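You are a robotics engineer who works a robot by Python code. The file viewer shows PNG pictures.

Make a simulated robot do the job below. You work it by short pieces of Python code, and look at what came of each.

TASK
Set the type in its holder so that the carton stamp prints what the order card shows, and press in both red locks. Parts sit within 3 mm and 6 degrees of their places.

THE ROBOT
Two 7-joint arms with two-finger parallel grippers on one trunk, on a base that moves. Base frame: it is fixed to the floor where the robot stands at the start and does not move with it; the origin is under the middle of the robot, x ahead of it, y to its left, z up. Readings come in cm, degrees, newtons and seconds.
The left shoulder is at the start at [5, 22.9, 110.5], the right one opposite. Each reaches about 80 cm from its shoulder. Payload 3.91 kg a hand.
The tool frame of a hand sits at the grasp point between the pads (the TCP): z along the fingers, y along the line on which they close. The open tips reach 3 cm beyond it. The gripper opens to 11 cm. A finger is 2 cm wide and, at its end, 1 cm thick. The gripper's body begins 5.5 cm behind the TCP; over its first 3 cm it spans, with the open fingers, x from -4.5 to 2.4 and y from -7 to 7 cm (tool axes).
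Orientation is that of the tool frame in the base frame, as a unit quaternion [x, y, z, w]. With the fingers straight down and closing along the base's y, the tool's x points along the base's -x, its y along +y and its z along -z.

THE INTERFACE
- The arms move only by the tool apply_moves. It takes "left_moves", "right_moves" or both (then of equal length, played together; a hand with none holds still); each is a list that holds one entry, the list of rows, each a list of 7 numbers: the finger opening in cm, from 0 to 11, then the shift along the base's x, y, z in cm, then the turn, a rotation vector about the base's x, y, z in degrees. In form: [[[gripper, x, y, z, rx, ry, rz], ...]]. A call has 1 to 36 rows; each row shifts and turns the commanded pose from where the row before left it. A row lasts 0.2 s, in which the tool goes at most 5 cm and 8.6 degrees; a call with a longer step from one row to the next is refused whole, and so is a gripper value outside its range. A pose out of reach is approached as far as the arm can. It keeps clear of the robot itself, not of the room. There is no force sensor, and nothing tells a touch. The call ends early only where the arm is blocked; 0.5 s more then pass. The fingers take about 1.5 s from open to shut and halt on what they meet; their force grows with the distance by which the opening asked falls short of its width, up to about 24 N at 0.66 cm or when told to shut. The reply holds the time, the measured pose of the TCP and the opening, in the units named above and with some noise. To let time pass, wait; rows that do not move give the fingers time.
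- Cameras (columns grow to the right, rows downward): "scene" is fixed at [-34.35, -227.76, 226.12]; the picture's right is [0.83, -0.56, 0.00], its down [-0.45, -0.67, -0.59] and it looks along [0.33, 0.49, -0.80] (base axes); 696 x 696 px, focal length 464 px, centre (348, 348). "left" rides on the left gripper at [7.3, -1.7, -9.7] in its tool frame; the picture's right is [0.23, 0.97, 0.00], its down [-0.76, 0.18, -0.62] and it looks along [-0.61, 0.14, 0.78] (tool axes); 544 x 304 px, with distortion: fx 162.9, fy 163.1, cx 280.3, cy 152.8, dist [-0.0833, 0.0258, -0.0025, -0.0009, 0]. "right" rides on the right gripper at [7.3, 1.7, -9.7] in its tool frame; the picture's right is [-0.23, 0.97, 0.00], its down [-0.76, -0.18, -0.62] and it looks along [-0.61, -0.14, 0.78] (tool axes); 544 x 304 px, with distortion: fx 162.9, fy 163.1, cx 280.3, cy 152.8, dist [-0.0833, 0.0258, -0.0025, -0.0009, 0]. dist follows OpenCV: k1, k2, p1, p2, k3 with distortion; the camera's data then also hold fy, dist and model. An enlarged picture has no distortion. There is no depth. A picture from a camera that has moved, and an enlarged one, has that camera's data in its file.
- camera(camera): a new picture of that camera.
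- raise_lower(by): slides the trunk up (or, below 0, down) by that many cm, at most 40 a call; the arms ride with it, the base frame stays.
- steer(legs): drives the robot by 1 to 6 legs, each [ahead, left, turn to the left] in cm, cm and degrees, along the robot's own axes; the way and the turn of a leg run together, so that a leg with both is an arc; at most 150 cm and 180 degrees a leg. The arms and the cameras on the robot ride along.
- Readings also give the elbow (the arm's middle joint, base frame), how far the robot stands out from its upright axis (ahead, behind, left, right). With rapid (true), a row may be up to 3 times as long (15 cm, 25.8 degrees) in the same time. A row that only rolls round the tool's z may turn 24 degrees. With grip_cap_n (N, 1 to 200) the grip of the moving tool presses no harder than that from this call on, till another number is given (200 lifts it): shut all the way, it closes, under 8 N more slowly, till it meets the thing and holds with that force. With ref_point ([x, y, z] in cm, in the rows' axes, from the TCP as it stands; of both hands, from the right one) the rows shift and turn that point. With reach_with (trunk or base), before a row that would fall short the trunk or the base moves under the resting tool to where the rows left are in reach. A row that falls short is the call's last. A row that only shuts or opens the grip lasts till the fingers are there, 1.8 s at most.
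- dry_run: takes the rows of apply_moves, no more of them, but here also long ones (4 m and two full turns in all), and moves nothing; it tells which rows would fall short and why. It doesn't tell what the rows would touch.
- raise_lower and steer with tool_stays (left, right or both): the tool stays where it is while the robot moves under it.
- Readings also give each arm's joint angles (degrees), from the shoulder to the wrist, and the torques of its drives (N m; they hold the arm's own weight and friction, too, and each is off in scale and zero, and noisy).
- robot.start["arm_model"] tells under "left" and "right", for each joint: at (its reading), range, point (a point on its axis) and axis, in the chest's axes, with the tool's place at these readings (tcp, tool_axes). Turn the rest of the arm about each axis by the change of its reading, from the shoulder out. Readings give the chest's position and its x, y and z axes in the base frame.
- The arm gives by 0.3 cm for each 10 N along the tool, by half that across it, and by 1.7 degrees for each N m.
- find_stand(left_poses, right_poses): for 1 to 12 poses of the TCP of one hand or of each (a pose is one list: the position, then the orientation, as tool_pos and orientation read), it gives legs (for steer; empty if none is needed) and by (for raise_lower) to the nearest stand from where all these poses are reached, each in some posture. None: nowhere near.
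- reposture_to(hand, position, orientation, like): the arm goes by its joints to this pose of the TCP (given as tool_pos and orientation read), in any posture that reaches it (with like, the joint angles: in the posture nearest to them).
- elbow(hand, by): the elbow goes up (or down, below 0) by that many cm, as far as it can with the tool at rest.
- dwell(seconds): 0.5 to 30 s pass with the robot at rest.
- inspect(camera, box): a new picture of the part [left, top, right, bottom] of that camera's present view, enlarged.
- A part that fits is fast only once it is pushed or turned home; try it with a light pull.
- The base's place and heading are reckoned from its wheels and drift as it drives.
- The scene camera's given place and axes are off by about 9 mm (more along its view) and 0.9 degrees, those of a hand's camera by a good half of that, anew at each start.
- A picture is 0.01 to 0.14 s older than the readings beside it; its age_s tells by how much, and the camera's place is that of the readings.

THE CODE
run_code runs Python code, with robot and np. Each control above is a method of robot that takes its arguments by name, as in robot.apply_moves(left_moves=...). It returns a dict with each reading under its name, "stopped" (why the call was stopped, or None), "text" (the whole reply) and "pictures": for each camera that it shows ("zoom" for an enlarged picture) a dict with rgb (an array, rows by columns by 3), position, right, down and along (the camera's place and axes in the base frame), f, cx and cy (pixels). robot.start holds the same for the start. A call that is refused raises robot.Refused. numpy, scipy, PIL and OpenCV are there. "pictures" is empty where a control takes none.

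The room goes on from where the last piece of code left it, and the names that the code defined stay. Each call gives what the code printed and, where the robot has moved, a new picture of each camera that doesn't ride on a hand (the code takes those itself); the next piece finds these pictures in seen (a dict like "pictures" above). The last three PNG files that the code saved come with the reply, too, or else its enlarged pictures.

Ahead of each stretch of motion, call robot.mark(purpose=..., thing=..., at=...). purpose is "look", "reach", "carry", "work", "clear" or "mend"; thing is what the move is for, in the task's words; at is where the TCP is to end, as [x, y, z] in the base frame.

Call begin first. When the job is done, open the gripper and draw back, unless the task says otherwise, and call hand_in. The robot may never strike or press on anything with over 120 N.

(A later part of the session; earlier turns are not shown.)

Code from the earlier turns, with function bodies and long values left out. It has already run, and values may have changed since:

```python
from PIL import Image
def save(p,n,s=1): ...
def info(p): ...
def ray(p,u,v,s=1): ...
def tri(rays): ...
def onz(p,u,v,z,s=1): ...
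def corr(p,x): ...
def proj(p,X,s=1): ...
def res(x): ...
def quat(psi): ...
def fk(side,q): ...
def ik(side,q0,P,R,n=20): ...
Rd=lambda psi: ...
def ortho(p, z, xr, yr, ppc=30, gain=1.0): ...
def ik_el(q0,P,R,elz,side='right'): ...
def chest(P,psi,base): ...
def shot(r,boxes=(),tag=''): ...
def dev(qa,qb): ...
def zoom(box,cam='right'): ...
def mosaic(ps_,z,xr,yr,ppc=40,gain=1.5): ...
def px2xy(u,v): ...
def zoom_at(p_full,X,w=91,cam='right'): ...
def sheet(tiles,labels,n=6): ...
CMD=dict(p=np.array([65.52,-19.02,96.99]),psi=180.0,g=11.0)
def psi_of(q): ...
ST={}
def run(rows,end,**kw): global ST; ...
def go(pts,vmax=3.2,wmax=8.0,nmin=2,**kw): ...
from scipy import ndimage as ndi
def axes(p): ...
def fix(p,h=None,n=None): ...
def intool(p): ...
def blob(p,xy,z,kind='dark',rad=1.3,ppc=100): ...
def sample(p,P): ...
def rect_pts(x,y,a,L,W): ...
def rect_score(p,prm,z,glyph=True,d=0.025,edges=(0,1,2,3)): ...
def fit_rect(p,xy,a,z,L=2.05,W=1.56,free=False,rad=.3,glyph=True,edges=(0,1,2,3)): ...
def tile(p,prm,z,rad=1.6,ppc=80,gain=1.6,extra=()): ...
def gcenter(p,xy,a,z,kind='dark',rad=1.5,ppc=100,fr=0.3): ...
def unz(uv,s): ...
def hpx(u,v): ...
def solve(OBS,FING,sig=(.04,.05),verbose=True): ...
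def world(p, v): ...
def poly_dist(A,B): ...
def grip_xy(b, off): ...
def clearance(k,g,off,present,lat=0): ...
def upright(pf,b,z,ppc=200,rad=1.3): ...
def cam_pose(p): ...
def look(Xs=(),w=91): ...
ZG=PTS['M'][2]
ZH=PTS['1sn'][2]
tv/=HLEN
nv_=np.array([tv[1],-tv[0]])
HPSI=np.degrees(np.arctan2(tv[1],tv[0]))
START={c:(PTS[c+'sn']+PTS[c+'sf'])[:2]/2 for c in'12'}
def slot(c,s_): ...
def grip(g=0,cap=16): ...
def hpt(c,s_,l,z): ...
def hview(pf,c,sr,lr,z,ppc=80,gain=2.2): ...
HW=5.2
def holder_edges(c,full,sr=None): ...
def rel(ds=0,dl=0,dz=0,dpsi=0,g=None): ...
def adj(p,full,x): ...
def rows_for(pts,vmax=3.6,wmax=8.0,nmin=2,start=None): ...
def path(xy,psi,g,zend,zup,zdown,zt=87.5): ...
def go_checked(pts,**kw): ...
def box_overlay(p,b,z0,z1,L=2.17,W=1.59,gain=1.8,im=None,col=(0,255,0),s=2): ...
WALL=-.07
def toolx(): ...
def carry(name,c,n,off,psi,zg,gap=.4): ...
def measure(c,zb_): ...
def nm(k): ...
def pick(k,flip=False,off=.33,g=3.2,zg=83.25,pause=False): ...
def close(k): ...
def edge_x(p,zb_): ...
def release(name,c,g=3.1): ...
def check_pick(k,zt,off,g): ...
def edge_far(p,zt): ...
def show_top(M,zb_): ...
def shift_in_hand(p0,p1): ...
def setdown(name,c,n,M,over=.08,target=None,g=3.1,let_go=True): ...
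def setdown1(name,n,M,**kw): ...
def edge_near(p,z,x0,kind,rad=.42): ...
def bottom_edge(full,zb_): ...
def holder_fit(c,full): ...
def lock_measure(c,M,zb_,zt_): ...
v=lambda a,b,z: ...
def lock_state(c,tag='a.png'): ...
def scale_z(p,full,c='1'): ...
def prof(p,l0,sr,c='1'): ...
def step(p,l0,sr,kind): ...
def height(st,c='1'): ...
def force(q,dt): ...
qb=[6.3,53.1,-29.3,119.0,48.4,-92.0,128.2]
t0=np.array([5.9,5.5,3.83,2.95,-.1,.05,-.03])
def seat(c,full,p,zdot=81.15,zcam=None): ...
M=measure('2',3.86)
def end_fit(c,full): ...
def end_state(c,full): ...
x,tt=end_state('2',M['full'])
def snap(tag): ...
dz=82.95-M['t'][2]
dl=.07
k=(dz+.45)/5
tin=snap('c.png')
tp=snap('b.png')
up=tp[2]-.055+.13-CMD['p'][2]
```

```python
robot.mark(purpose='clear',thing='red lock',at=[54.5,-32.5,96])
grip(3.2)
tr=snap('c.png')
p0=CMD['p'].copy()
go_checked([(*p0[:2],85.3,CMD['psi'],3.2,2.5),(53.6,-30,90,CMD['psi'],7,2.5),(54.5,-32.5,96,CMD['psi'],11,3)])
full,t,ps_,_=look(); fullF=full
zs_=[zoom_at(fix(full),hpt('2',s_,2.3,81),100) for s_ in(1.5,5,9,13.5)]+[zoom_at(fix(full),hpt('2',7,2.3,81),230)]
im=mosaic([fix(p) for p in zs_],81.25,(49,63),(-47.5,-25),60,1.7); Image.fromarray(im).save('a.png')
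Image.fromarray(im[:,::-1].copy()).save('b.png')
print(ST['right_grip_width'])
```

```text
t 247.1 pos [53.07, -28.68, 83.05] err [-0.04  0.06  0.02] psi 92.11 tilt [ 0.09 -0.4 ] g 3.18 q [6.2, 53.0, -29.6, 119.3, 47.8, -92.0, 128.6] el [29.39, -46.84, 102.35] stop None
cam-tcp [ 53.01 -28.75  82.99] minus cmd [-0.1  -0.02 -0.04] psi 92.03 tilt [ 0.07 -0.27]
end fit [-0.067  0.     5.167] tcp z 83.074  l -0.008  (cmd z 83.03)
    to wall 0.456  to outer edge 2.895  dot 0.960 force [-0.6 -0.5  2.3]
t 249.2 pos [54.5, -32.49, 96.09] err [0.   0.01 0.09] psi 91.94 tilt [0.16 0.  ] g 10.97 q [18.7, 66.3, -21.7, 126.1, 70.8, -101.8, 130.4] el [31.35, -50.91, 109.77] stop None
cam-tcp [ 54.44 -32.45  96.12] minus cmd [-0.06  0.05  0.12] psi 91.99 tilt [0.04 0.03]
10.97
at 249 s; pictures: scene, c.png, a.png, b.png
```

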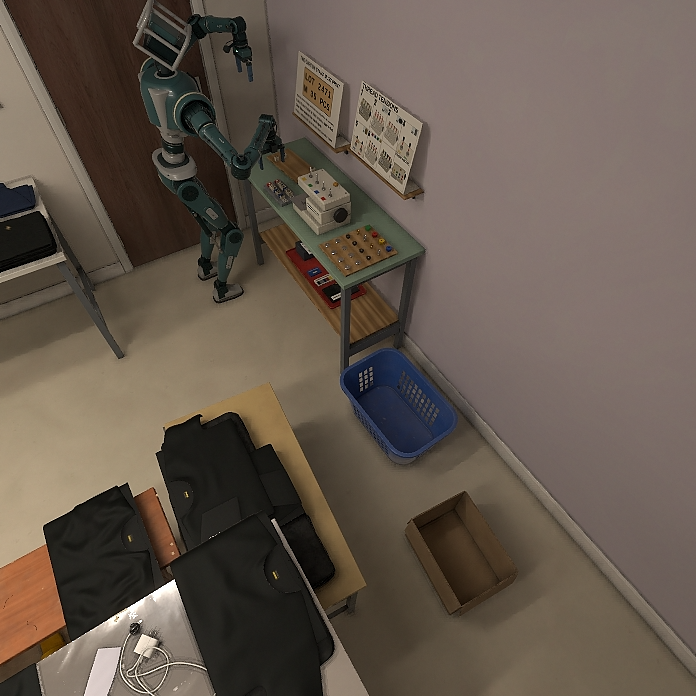

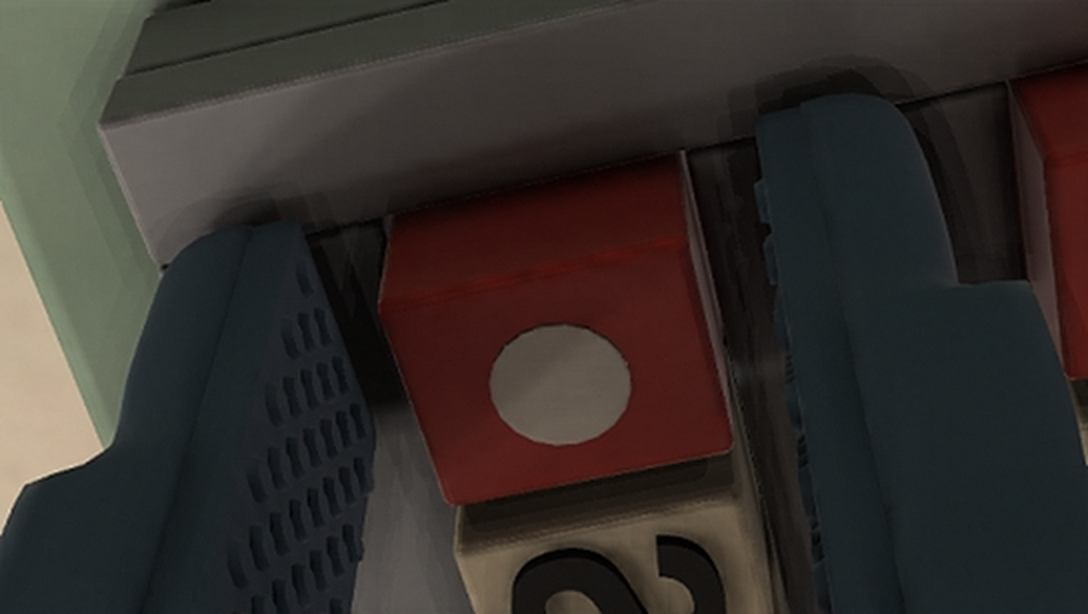

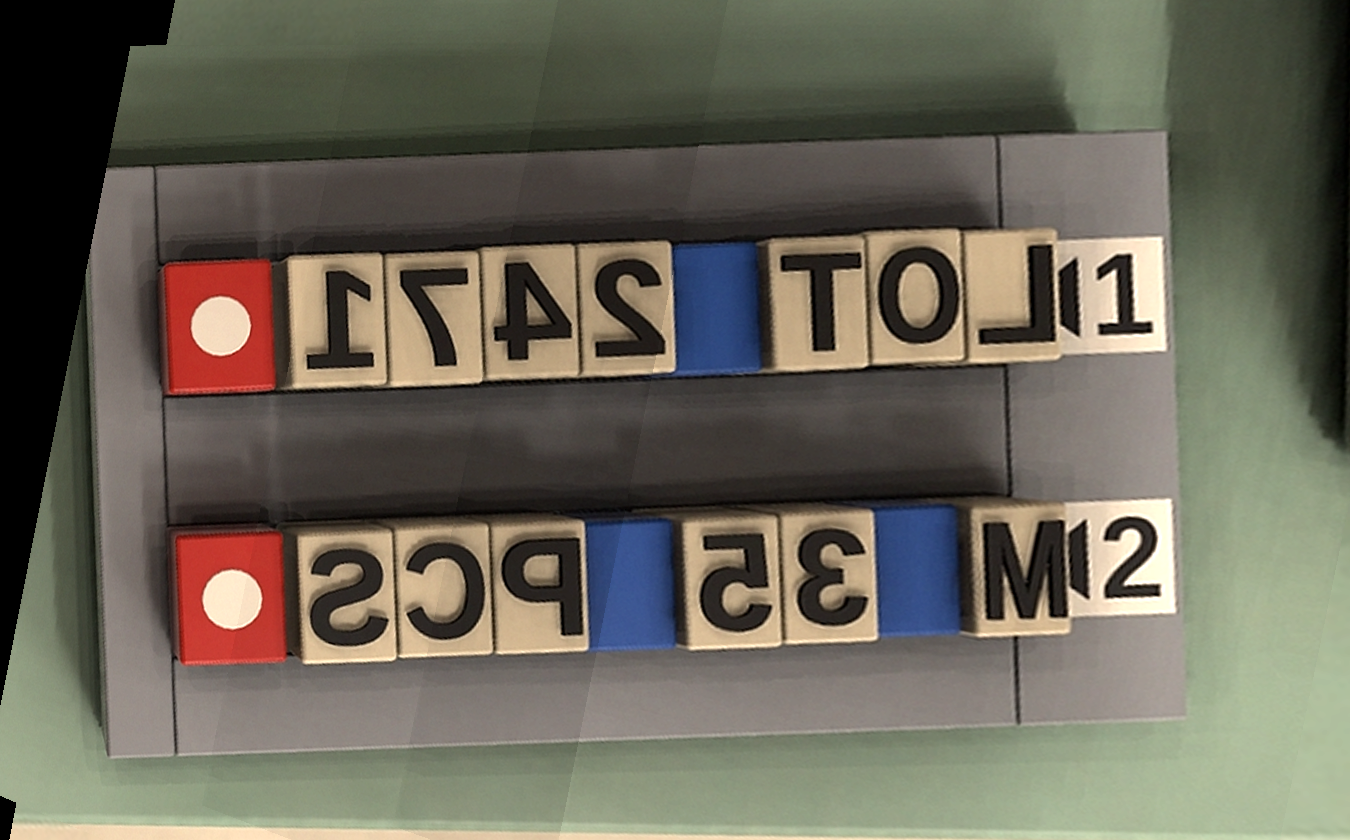

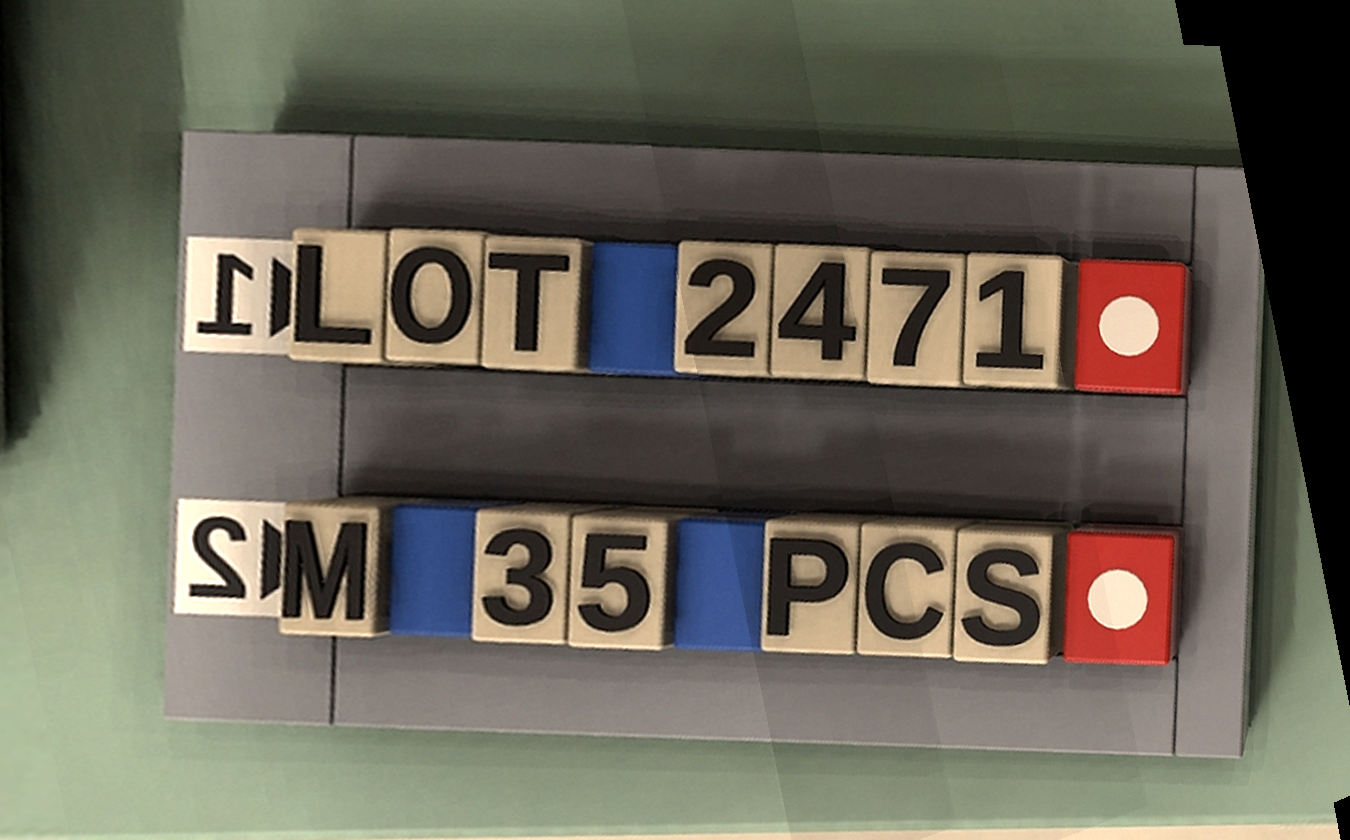

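```python
def best(X): 
    return fix(zoom_at(fix(fullF),X,91))
res={}
for c,word in(('1','LOT 2471'),('2','M 35 PCS')):
    row=[]
    for i,ch in enumerate(word+'*'):
        if ch==' ': continue
        s_=WALL+i*1.6+.8 if ch!='*' else 13.8; z=ZG if ch!='*' else 81.11; q=best(hpt(c,s_,0,z))
        X,sz=gcenter(q,slot(c,s_),HPSI-90,z,'light' if ch=='*' else 'dark',rad=.95,fr=.25)
        row.append('%s s%.2f l%+.2f'%(ch,(X[:2]-START[c])@tv,(X[:2]-START[c])@nv_))
    print(c,' | '.join(row))
    q=best(hpt(c,0,2.0*(1 if c=='1' else -1),ZH)); l0=2.2 if c=='1' else -2.2; w=[]
    for s0 in(0,14.75):
        q=best(hpt(c,s0,l0,ZH)); ss=np.arange(s0-.4,s0+.4,.005); Lt,S=np.meshgrid(np.linspace(l0-.3,l0+.3,20),ss); w.append(round(float(ss[np.argmin(ndi.gaussian_filter1d(sample(q,hpt(c,S,Lt,ZH)).mean((1,2)),2))]),2))
    print('   walls',w)
Zend=zoom([262,142,322,202],'scene'); save(Zend,'a.png',1.3); save(zoom([255,165,305,215],'scene'),'b.png',1.3); save(zoom([230,40,440,290],'scene'),'c.png',1.3)
```

```text
1 L s0.80 l-0.03 | O s2.40 l+0.01 | T s3.99 l-0.04 | 2 s7.19 l-0.01 | 4 s8.80 l-0.02 | 7 s10.41 l-0.07 | 1 s12.01 l-0.05 | * s13.92 l-0.07
   walls [0.02, 14.84]
2 M s0.82 l-0.02 | 3 s4.03 l-0.03 | 5 s5.64 l-0.06 | P s8.82 l-0.01 | C s10.41 l-0.03 | S s12.04 l-0.07 | * s13.92 l-0.09
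   walls [0.02, 14.85]
at 249 s; pictures: a.png, b.png, c.png
```

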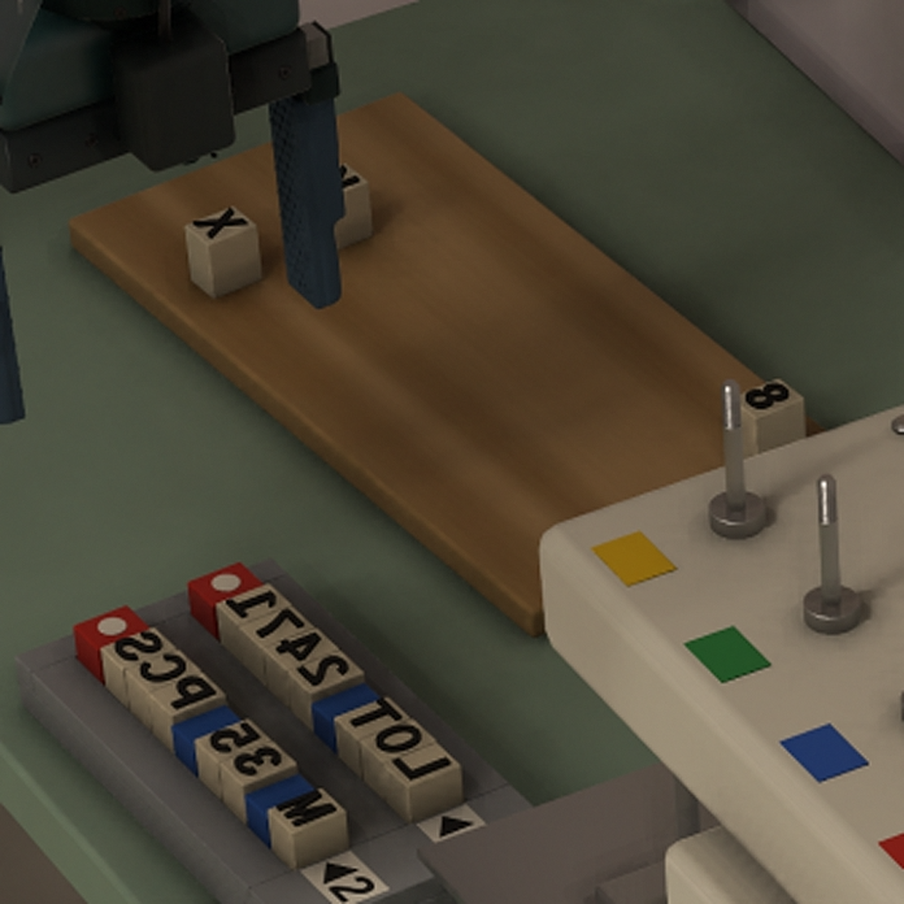

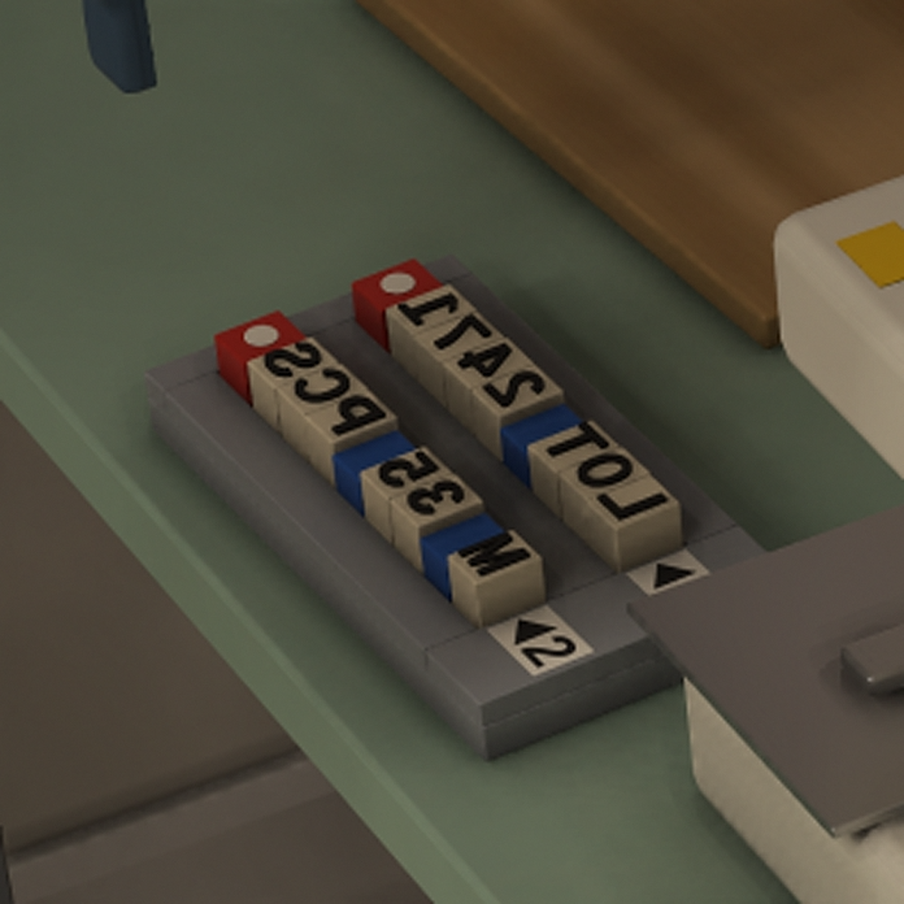

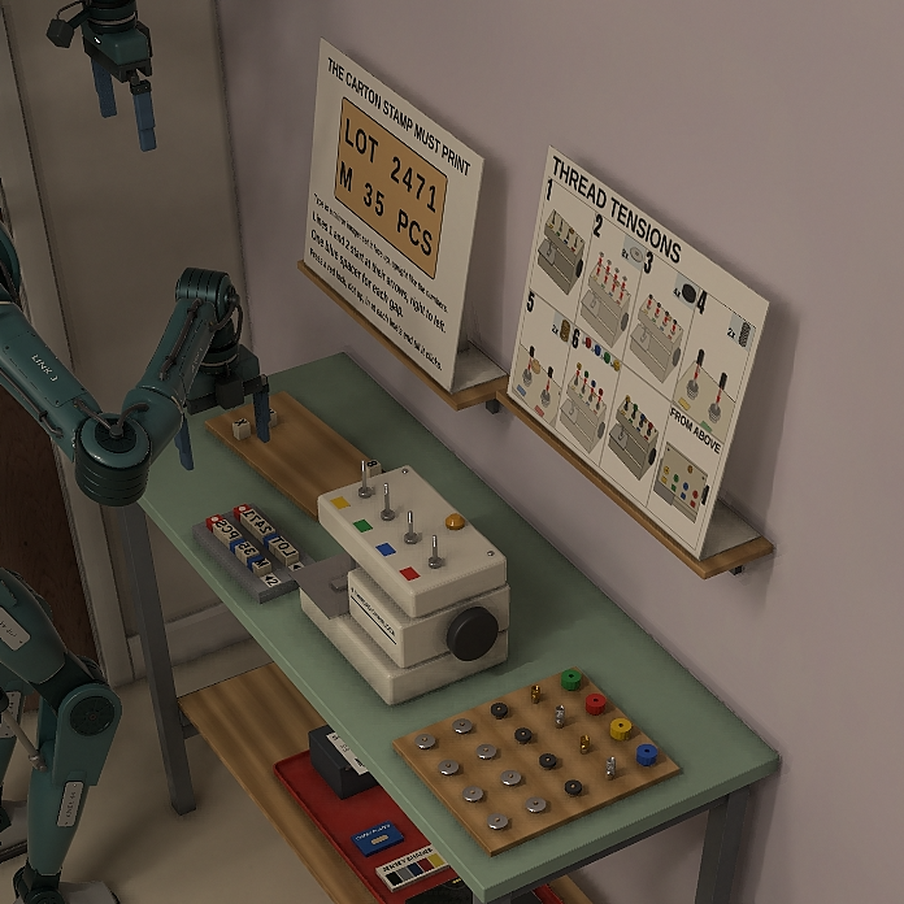

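Request:
hand_in()

```text
Handed in.
```

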